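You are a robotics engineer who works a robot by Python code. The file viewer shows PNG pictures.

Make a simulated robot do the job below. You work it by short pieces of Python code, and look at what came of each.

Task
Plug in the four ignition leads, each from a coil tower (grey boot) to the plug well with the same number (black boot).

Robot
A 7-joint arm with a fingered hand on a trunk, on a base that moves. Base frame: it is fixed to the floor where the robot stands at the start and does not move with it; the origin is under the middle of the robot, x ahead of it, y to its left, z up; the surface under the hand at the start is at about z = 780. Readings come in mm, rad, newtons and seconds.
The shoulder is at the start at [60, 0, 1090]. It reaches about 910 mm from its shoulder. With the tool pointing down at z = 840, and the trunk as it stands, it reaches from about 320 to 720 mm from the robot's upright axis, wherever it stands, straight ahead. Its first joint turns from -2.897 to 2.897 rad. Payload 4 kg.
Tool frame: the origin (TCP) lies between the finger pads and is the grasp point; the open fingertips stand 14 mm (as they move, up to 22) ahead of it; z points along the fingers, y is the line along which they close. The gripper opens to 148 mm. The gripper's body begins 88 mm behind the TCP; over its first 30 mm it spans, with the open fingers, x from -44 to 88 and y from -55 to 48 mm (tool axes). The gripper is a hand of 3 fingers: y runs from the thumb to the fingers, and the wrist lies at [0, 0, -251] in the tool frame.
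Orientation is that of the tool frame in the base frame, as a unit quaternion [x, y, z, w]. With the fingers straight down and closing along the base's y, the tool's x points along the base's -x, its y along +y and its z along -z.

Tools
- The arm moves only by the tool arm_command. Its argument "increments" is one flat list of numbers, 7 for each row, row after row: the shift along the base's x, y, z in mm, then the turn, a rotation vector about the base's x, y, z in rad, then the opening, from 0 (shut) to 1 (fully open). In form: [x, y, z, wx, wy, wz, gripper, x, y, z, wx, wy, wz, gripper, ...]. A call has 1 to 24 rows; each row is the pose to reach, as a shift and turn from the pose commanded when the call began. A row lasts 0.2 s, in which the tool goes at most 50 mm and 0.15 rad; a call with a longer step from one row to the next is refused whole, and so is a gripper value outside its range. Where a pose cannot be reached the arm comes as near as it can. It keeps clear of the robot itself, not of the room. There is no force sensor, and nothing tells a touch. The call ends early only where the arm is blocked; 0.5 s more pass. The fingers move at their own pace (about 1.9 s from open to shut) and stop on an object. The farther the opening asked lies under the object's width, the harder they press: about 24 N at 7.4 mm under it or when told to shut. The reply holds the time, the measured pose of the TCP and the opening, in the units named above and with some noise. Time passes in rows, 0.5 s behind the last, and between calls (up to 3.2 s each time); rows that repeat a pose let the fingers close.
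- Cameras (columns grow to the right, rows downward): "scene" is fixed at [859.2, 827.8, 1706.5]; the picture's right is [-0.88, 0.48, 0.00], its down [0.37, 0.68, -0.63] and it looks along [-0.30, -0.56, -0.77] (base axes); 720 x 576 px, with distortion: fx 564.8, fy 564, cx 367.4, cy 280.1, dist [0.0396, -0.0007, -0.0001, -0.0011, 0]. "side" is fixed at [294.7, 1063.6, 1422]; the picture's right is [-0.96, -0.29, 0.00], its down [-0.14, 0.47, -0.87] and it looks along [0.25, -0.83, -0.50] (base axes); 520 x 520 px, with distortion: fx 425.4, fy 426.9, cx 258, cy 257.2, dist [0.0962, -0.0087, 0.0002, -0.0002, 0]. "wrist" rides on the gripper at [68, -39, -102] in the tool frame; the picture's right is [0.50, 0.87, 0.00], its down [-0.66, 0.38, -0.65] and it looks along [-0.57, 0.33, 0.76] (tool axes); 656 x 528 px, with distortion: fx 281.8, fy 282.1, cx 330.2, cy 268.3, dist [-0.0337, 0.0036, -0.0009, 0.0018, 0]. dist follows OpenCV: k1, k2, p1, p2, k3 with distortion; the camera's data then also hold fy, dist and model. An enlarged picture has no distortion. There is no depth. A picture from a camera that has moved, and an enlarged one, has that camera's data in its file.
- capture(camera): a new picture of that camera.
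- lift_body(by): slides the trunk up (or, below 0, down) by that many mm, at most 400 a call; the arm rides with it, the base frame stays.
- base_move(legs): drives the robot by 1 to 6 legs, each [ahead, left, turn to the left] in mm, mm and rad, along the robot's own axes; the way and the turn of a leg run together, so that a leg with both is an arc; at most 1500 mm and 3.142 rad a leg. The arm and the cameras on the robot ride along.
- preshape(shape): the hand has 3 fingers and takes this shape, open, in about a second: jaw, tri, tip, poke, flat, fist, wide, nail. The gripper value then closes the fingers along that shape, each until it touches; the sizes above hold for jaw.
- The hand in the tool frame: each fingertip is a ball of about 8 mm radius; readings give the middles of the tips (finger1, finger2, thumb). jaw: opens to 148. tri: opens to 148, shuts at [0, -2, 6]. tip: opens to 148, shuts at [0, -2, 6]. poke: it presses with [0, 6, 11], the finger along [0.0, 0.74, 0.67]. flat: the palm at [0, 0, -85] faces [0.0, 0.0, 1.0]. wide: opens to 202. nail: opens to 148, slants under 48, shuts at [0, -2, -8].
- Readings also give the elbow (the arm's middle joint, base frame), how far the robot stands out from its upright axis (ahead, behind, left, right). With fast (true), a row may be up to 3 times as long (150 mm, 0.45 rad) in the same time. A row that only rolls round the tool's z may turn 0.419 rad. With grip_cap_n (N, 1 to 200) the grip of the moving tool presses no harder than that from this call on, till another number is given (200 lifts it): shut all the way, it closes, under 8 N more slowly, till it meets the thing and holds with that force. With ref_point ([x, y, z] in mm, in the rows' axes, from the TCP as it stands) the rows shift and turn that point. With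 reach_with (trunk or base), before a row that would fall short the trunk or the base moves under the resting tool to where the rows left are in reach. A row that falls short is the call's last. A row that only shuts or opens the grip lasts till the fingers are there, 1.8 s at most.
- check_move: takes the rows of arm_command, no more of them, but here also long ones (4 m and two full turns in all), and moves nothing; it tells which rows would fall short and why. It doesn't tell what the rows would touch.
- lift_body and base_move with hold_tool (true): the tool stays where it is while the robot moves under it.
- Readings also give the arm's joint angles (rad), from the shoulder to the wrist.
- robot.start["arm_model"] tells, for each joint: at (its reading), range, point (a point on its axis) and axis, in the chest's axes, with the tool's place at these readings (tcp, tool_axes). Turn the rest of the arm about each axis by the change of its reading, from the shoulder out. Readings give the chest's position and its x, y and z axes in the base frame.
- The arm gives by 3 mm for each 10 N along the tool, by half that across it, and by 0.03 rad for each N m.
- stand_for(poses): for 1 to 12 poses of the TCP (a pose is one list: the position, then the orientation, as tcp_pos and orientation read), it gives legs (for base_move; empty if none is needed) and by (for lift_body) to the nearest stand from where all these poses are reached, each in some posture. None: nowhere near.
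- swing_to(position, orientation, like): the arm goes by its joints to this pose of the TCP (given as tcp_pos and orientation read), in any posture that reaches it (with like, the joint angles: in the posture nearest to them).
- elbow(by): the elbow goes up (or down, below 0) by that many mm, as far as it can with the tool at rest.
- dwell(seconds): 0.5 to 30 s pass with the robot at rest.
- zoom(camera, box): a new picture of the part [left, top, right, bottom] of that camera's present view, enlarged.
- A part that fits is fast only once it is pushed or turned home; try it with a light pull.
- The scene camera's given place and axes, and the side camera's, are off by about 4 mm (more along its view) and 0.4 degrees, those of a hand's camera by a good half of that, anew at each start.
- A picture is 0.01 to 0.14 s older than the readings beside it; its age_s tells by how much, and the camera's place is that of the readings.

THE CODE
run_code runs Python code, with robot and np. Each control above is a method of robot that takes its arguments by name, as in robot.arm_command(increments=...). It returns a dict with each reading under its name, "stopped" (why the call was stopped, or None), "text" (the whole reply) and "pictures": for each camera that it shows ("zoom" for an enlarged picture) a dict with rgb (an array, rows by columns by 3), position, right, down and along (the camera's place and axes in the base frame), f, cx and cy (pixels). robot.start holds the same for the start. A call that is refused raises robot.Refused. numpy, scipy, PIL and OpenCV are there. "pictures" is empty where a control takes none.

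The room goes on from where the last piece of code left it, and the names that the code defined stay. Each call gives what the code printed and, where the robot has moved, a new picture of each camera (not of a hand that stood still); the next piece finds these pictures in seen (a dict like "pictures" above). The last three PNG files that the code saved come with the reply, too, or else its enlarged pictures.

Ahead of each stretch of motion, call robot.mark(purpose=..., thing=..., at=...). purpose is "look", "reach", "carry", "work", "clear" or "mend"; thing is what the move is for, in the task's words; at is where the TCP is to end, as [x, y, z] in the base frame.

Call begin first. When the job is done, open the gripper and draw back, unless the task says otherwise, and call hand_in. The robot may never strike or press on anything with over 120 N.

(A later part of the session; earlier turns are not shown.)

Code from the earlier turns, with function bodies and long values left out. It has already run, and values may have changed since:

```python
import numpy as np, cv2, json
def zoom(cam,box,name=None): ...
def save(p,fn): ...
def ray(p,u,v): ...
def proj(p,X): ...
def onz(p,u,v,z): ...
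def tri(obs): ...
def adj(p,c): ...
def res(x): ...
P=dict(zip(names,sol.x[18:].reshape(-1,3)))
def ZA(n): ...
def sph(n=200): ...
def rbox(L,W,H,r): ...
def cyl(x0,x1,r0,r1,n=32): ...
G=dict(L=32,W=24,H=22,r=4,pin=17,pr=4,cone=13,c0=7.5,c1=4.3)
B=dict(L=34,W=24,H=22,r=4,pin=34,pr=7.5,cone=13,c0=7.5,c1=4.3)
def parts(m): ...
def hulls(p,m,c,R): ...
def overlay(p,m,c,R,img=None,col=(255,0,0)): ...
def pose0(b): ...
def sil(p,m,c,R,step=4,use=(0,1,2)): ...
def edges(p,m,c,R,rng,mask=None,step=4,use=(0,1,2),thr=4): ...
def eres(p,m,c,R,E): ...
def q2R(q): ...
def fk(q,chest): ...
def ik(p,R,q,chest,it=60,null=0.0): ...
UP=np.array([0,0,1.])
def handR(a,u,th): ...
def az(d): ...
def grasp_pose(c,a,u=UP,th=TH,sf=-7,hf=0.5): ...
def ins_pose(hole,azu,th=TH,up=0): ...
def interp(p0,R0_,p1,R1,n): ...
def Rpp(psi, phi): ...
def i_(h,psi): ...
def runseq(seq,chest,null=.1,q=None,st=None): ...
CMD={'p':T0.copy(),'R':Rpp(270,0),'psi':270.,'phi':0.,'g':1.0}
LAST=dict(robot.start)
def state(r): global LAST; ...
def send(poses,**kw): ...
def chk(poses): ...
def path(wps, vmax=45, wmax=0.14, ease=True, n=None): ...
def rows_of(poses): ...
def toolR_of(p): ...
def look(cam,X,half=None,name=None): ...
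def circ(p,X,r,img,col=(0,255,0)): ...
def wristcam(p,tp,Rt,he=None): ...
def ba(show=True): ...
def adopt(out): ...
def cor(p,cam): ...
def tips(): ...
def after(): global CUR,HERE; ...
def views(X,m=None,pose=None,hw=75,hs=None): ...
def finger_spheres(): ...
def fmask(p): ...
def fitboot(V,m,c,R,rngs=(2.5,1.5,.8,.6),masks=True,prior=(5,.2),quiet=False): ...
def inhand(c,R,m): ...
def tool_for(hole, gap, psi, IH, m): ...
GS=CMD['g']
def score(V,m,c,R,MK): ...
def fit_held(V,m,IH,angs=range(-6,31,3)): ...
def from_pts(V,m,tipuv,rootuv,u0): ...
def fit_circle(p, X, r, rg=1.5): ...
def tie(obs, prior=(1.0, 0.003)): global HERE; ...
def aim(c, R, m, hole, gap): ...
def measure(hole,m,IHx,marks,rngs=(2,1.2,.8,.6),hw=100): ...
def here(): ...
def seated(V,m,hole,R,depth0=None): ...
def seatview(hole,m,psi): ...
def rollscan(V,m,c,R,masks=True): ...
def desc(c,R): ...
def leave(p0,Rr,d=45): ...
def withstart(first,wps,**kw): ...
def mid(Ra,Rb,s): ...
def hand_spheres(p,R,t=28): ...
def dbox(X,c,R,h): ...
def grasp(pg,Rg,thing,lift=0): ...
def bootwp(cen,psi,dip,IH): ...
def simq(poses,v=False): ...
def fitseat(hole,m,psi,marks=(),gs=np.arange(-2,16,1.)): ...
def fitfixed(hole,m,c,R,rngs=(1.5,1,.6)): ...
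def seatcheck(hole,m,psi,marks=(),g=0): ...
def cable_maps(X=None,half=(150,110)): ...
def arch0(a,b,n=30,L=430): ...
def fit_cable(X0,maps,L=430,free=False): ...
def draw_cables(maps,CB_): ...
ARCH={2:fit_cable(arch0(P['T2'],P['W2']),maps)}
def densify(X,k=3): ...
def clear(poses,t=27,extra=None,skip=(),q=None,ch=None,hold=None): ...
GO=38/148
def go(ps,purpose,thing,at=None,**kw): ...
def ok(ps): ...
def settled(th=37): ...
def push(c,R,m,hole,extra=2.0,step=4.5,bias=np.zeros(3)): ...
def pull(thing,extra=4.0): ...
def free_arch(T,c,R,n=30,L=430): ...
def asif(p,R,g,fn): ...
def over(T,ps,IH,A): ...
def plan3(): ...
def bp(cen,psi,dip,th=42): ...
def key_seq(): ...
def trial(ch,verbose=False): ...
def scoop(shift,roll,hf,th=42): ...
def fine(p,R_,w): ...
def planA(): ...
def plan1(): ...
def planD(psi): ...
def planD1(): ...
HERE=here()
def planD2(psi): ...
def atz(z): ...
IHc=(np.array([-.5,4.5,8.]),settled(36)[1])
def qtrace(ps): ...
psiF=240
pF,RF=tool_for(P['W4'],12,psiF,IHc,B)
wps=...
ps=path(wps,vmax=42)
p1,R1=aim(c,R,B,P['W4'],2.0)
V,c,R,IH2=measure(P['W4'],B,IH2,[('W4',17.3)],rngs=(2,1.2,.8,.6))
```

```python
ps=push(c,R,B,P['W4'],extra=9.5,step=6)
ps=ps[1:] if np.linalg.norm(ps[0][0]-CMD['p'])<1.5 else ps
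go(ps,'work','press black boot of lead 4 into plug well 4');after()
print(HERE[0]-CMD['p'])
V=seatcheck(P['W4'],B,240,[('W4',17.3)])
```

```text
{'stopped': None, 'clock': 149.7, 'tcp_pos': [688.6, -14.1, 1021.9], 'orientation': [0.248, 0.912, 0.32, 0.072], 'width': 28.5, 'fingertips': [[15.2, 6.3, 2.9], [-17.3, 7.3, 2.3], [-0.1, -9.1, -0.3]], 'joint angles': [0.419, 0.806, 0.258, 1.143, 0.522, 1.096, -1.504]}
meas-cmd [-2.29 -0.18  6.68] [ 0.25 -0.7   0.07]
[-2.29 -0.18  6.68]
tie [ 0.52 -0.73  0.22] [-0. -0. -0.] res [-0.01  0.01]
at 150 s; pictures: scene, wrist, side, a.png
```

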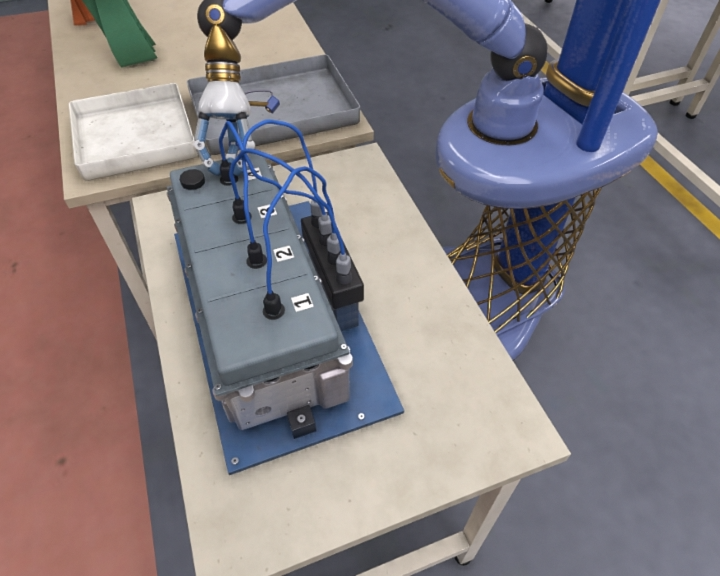

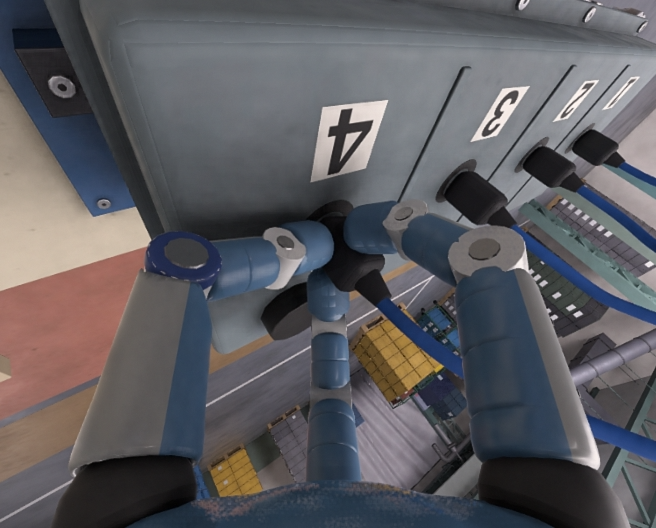

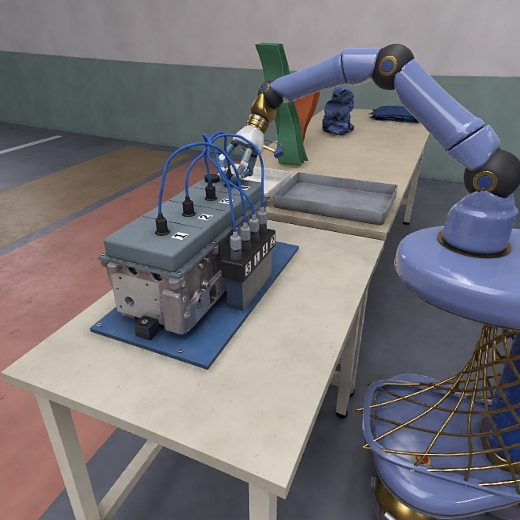

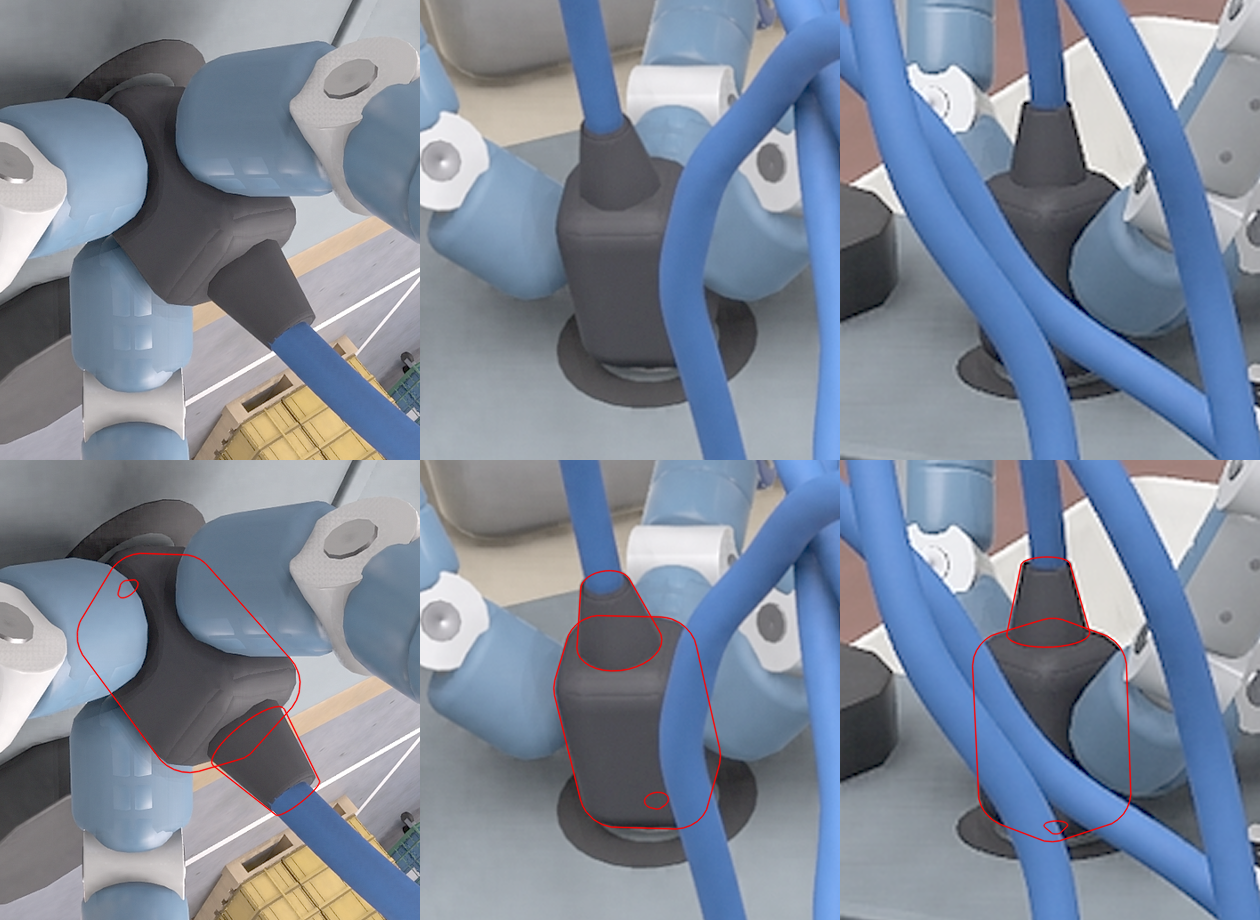

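```python
pull('black boot of lead 4 in plug well 4')
print(HERE[0]-CMD['p'])
V=seatcheck(P['W4'],B,240,[('W4',17.3)])
```

```text
{'stopped': None, 'clock': 150.6, 'tcp_pos': [690.1, -13.2, 1024.8], 'orientation': [0.25, 0.913, 0.315, 0.068], 'width': 28.1, 'fingertips': [[14.9, 5.1, 2.0], [-16.6, 5.2, 1.5], [0.4, -10.1, -0.3]], 'joint angles': [0.412, 0.801, 0.255, 1.138, 0.513, 1.108, -1.491]}
meas-cmd [-0.79  0.72 -1.1 ] [-0.18 -0.06 -0.01]
[-0.4   0.36 -0.55]
tie [-0.1  -0.2  -0.28] [-0.  0. -0.] res [-0. -0.]
at 151 s; pictures: scene, wrist, side, a.png
```

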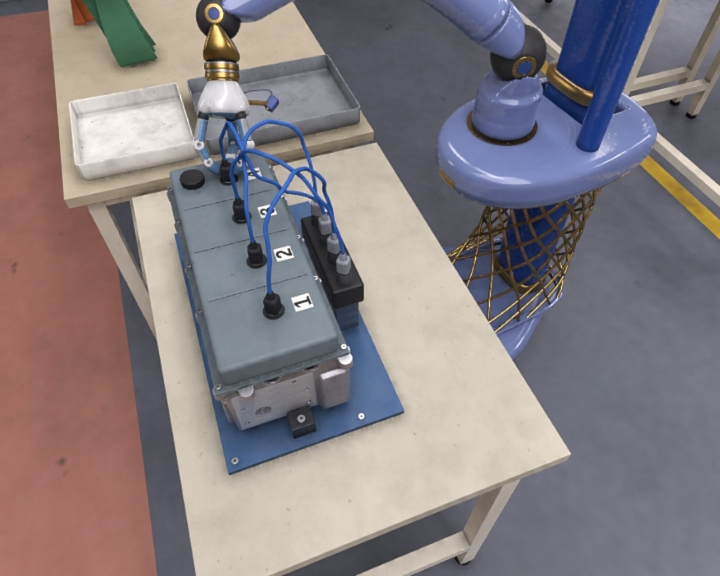

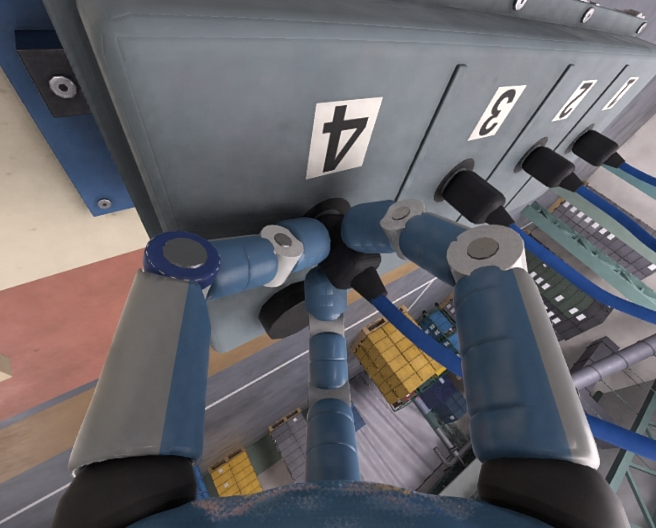

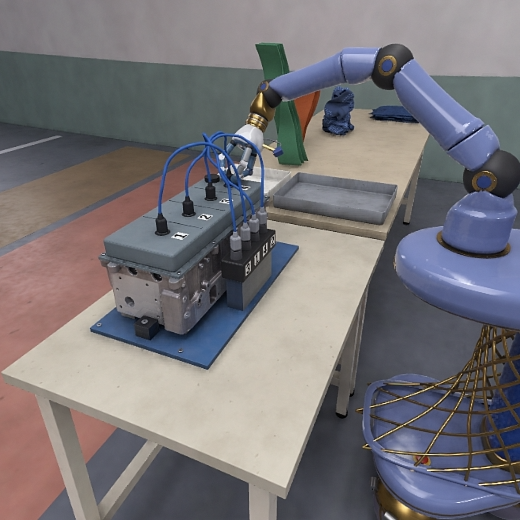

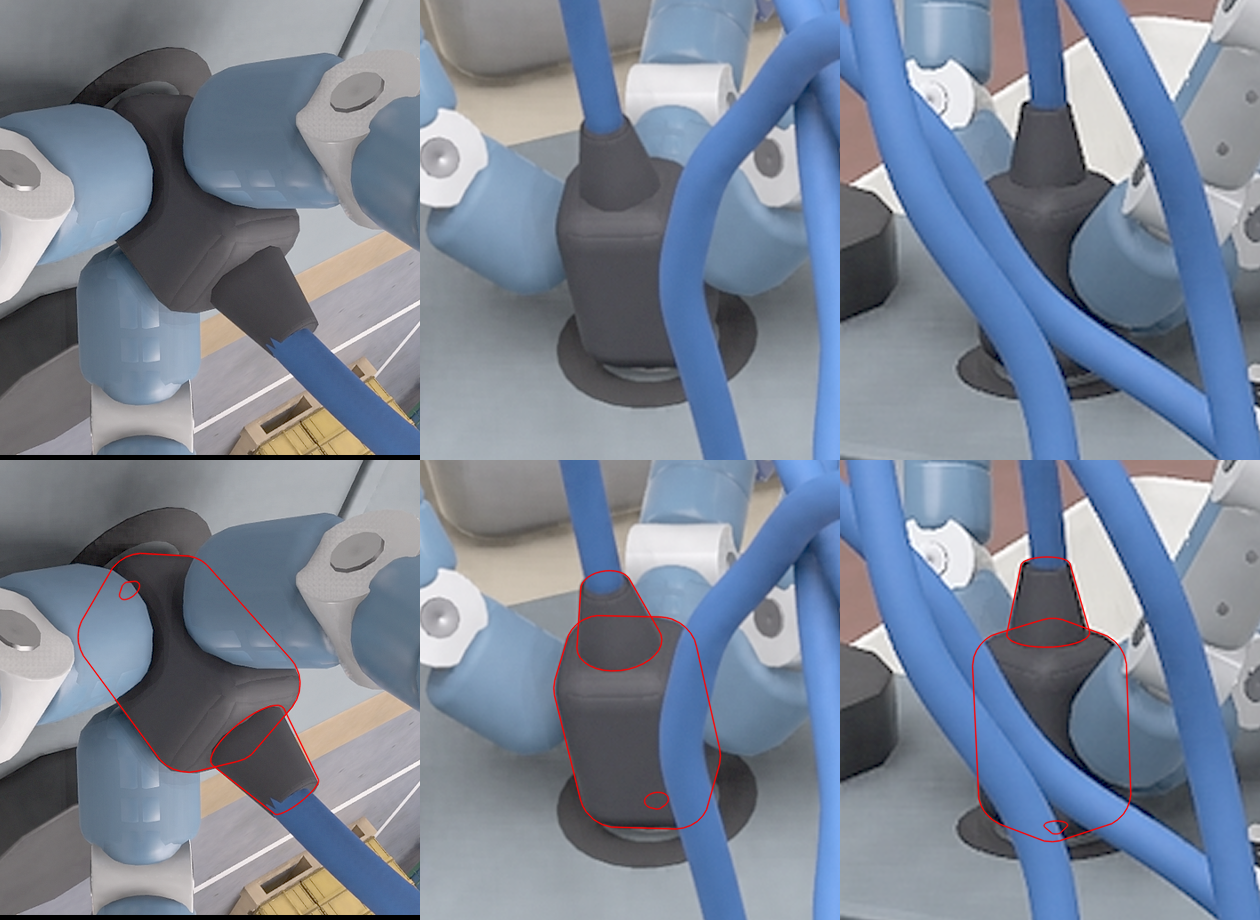

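```python
go([(CMD['p']+UP*2.5,CMD['R'],GS)],'work','light pull on black boot of lead 4 in plug well 4');after()
print(HERE[0]-CMD['p'])
V=seatcheck(P['W4'],B,240,[('W4',17.3)])
```

```text
{'stopped': None, 'clock': 151.3, 'tcp_pos': [691.9, -13.0, 1025.9], 'orientation': [0.249, 0.913, 0.316, 0.067], 'width': 27.8, 'fingertips': [[15.2, 4.4, 2.2], [-16.6, 5.2, 1.5], [0.3, -11.1, 0.6]], 'joint angles': [0.41, 0.803, 0.255, 1.131, 0.511, 1.112, -1.487]}
meas-cmd [ 1.01  0.92 -2.5 ] [-0.05 -0.02  0.14]
[ 0.5   0.46 -1.25]
tie [-0.54 -0.14 -0.83] [-0.  0.  0.] res [-0.01 -0.01]
at 151 s; pictures: scene, wrist, side, a.png
```

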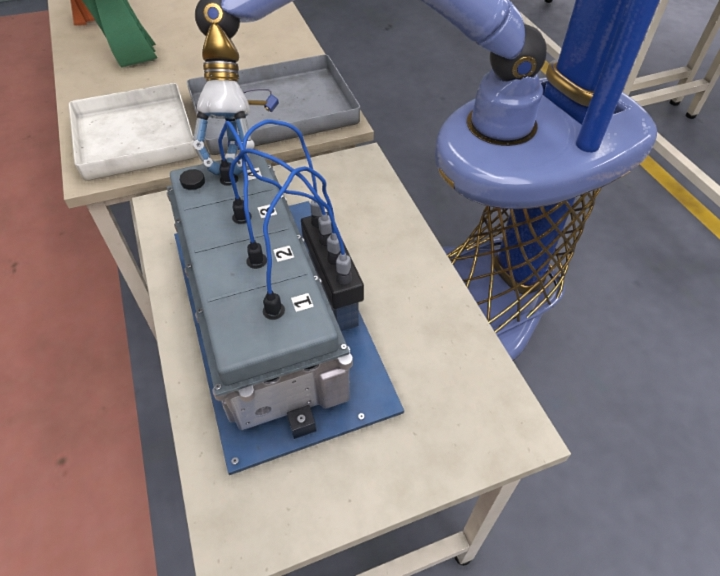

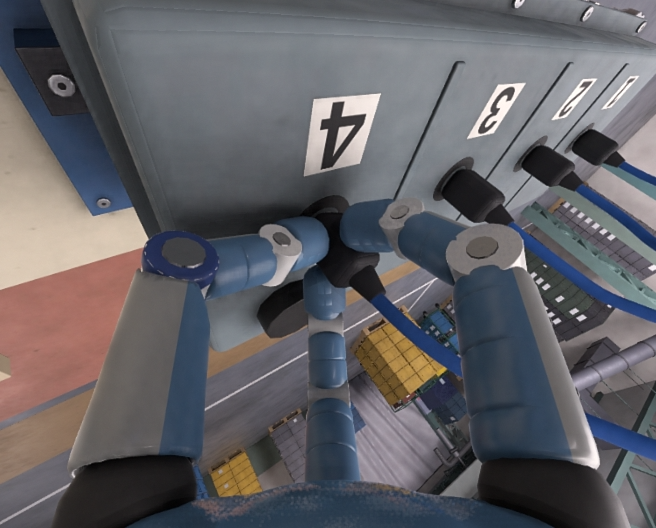

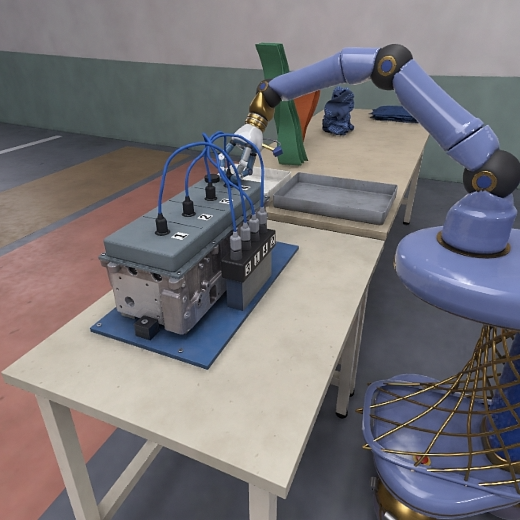

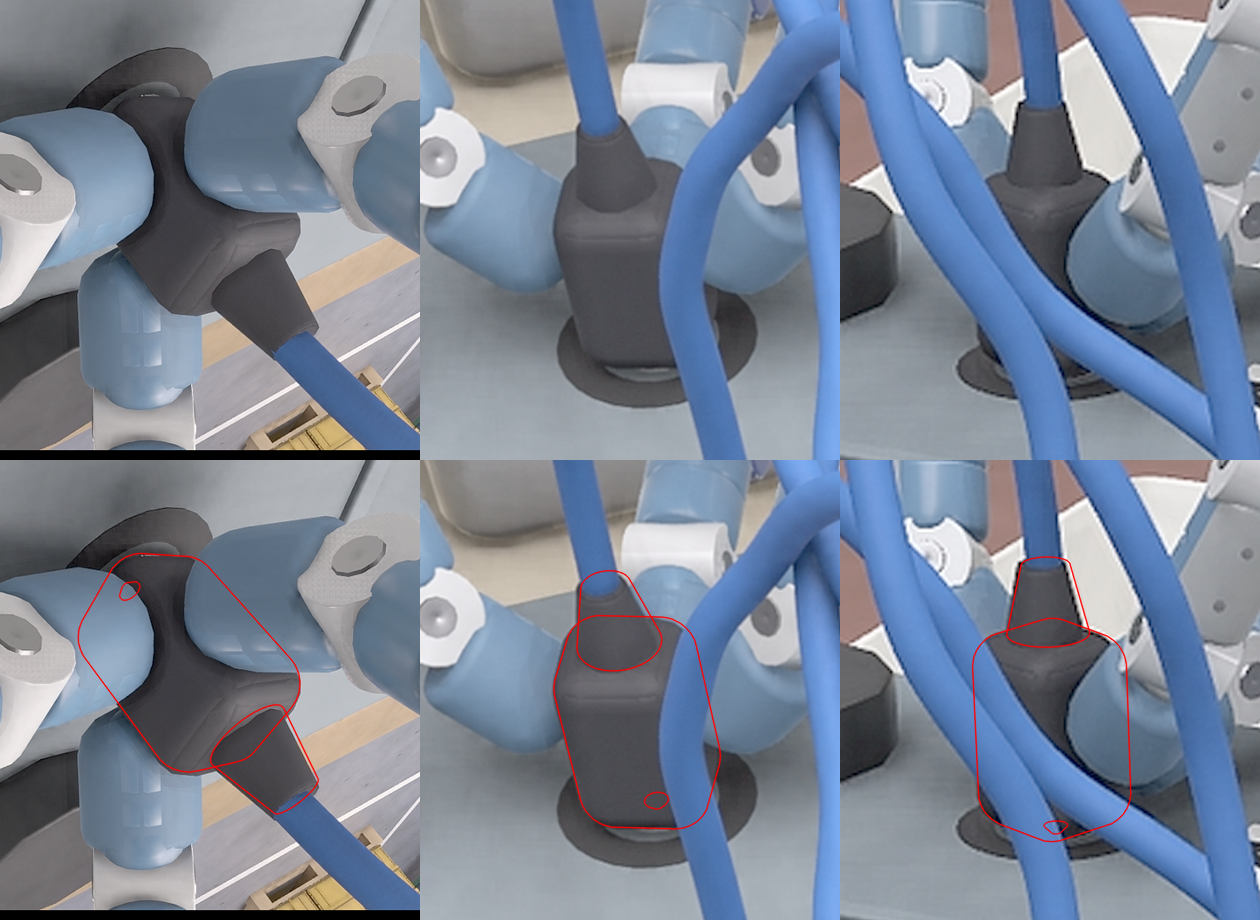

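```python
p0=CMD['p']-UP*3;R0_=CMD['R'].copy();dirn=az(240)*.7+UP*.714
first=[(p0,R0_,GS),(p0,R0_,GO),(p0+dirn*12,R0_,GO),(p0+dirn*40,R0_,42/148)]
ps=withstart(first,[(p0+dirn*100,R0_,.5),(np.array([590,-135,1150.]),R0_,.85)],vmax=36)
X=free_arch(P['T4'],P['W4']+UP*17,np.c_[-UP,np.cross(az(240),-UP),az(240)])
clear(ps[:4],t=27,extra={4:X});clear(ps[4:],t=55,extra={4:X})
if ok(ps):
    go(ps,'clear','black boot of lead 4');after()
```

```text
4 rows; end q [ 0.46  0.76  0.25  1.12  0.51  1.19 -1.49] min|q6| 1.11 err 0.0 maxstep 0.05
{'engine': (-10.1, 1, 22), 'flange': (26.9, 1, 22), 'arch4': (13.6, 2, 11)}
6 rows; end q [ 0.68  0.58  0.24  1.14  0.53  1.46 -1.58] min|q6| 1.22 err 0.0 maxstep 0.11
{'engine': (14.3, 0, 22), 'arch4': (38.5, 0, 0)}
every row is in reach
{'stopped': None, 'clock': 154.6, 'tcp_pos': [589.5, -134.2, 1149.3], 'orientation': [0.25, 0.912, 0.317, 0.068], 'width': 103.4, 'fingertips': [[53.5, 29.5, 5.8], [-52.9, 31.1, 6.1], [0.0, -61.9, 6.5]], 'joint angles': [0.695, 0.569, 0.248, 1.15, 0.531, 1.454, -1.585]}
meas-cmd [-0.5  0.8 -0.7] [ 0.07 -0.13 -0.02]
at 155 s; pictures: scene, wrist, side
```

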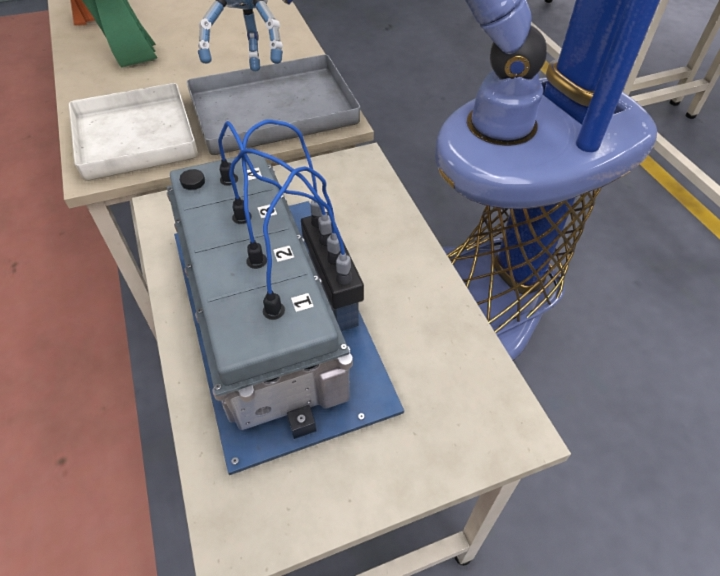

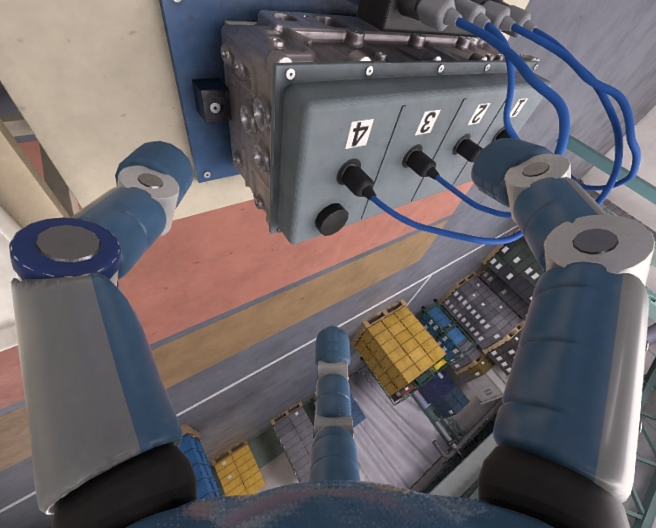

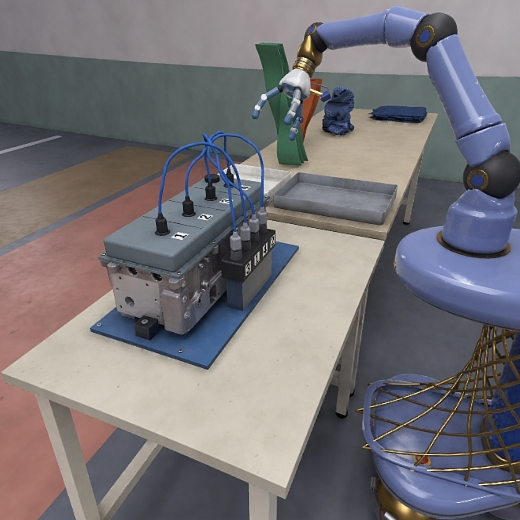

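```python
def tile(p,hole,m,psi,sz=300):
    mm=dict(m);mm['pin']=1.3;mm['pr']=2;Ru=np.c_[-UP,np.cross(az(psi),-UP),az(psi)]
    q=proj(p,hole+UP*20);k=p['f']/((hole-p['position'])@p['along']);s=sz/(34*k*2)
    Mx=np.array([[s,0,sz/2-s*q[0]],[0,s,sz/2-s*q[1]]]);pp=dict(p);pp.update(f=p['f']*s,cx=p['cx']*s+Mx[0,2],cy=p['cy']*s+Mx[1,2],rgb=cv2.warpAffine(np.ascontiguousarray(p['rgb']),Mx,(sz,sz),flags=cv2.INTER_CUBIC))
    pp['rgb']=(255*(pp['rgb']/255.)**.6).astype(np.uint8)
    return overlay(pp,mm,hole+UP*17,Ru)
PS={'T3':170,'T1':170,'T4':170,'T2':170,'W1':170,'W2':170,'W3':170,'W4':240}
for nm,ks,m in(('a.png',['T3','T1','T4','T2'],G),('b.png',['W1','W2','W3','W4'],B)):
    save(np.vstack([np.hstack([tile(look(cam,P[k]+UP*20),P[k],m,PS[k]) for k in ks]) for cam in('scene','side')]),nm)
save(look('side',np.array([640,160,1030.]),half=85),'c.png')
```

```text
at 155 s; pictures: a.png, b.png, c.png
```

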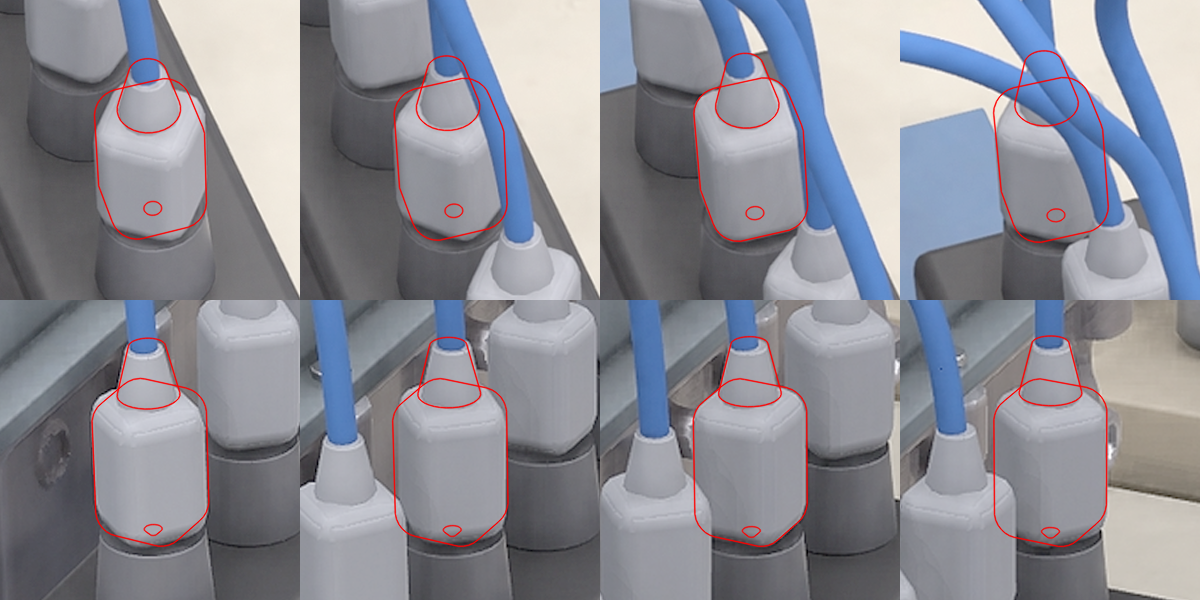

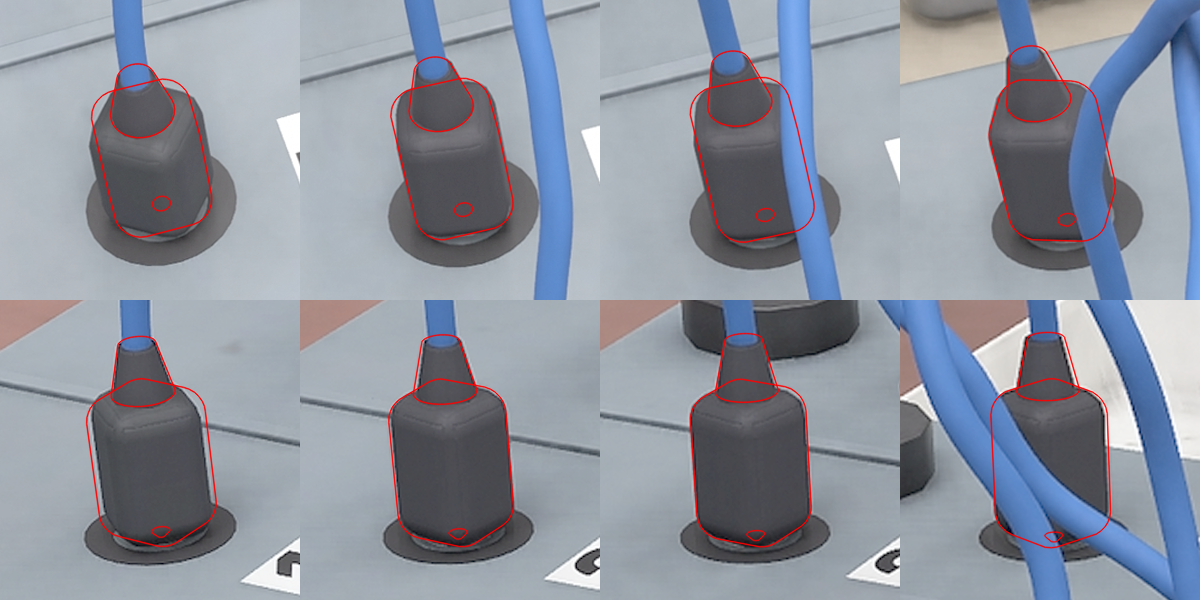

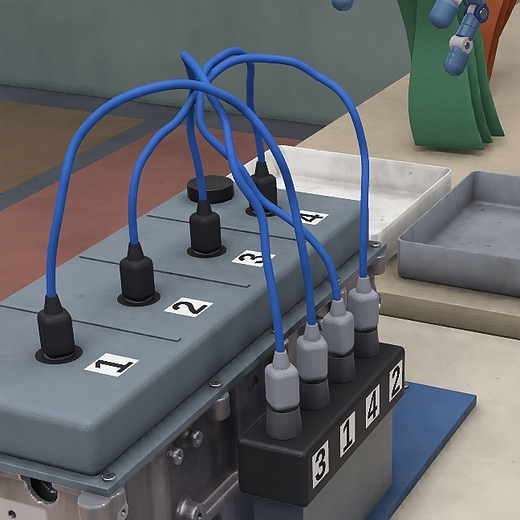

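Request:
hand_in()

```text
Handed in.
```

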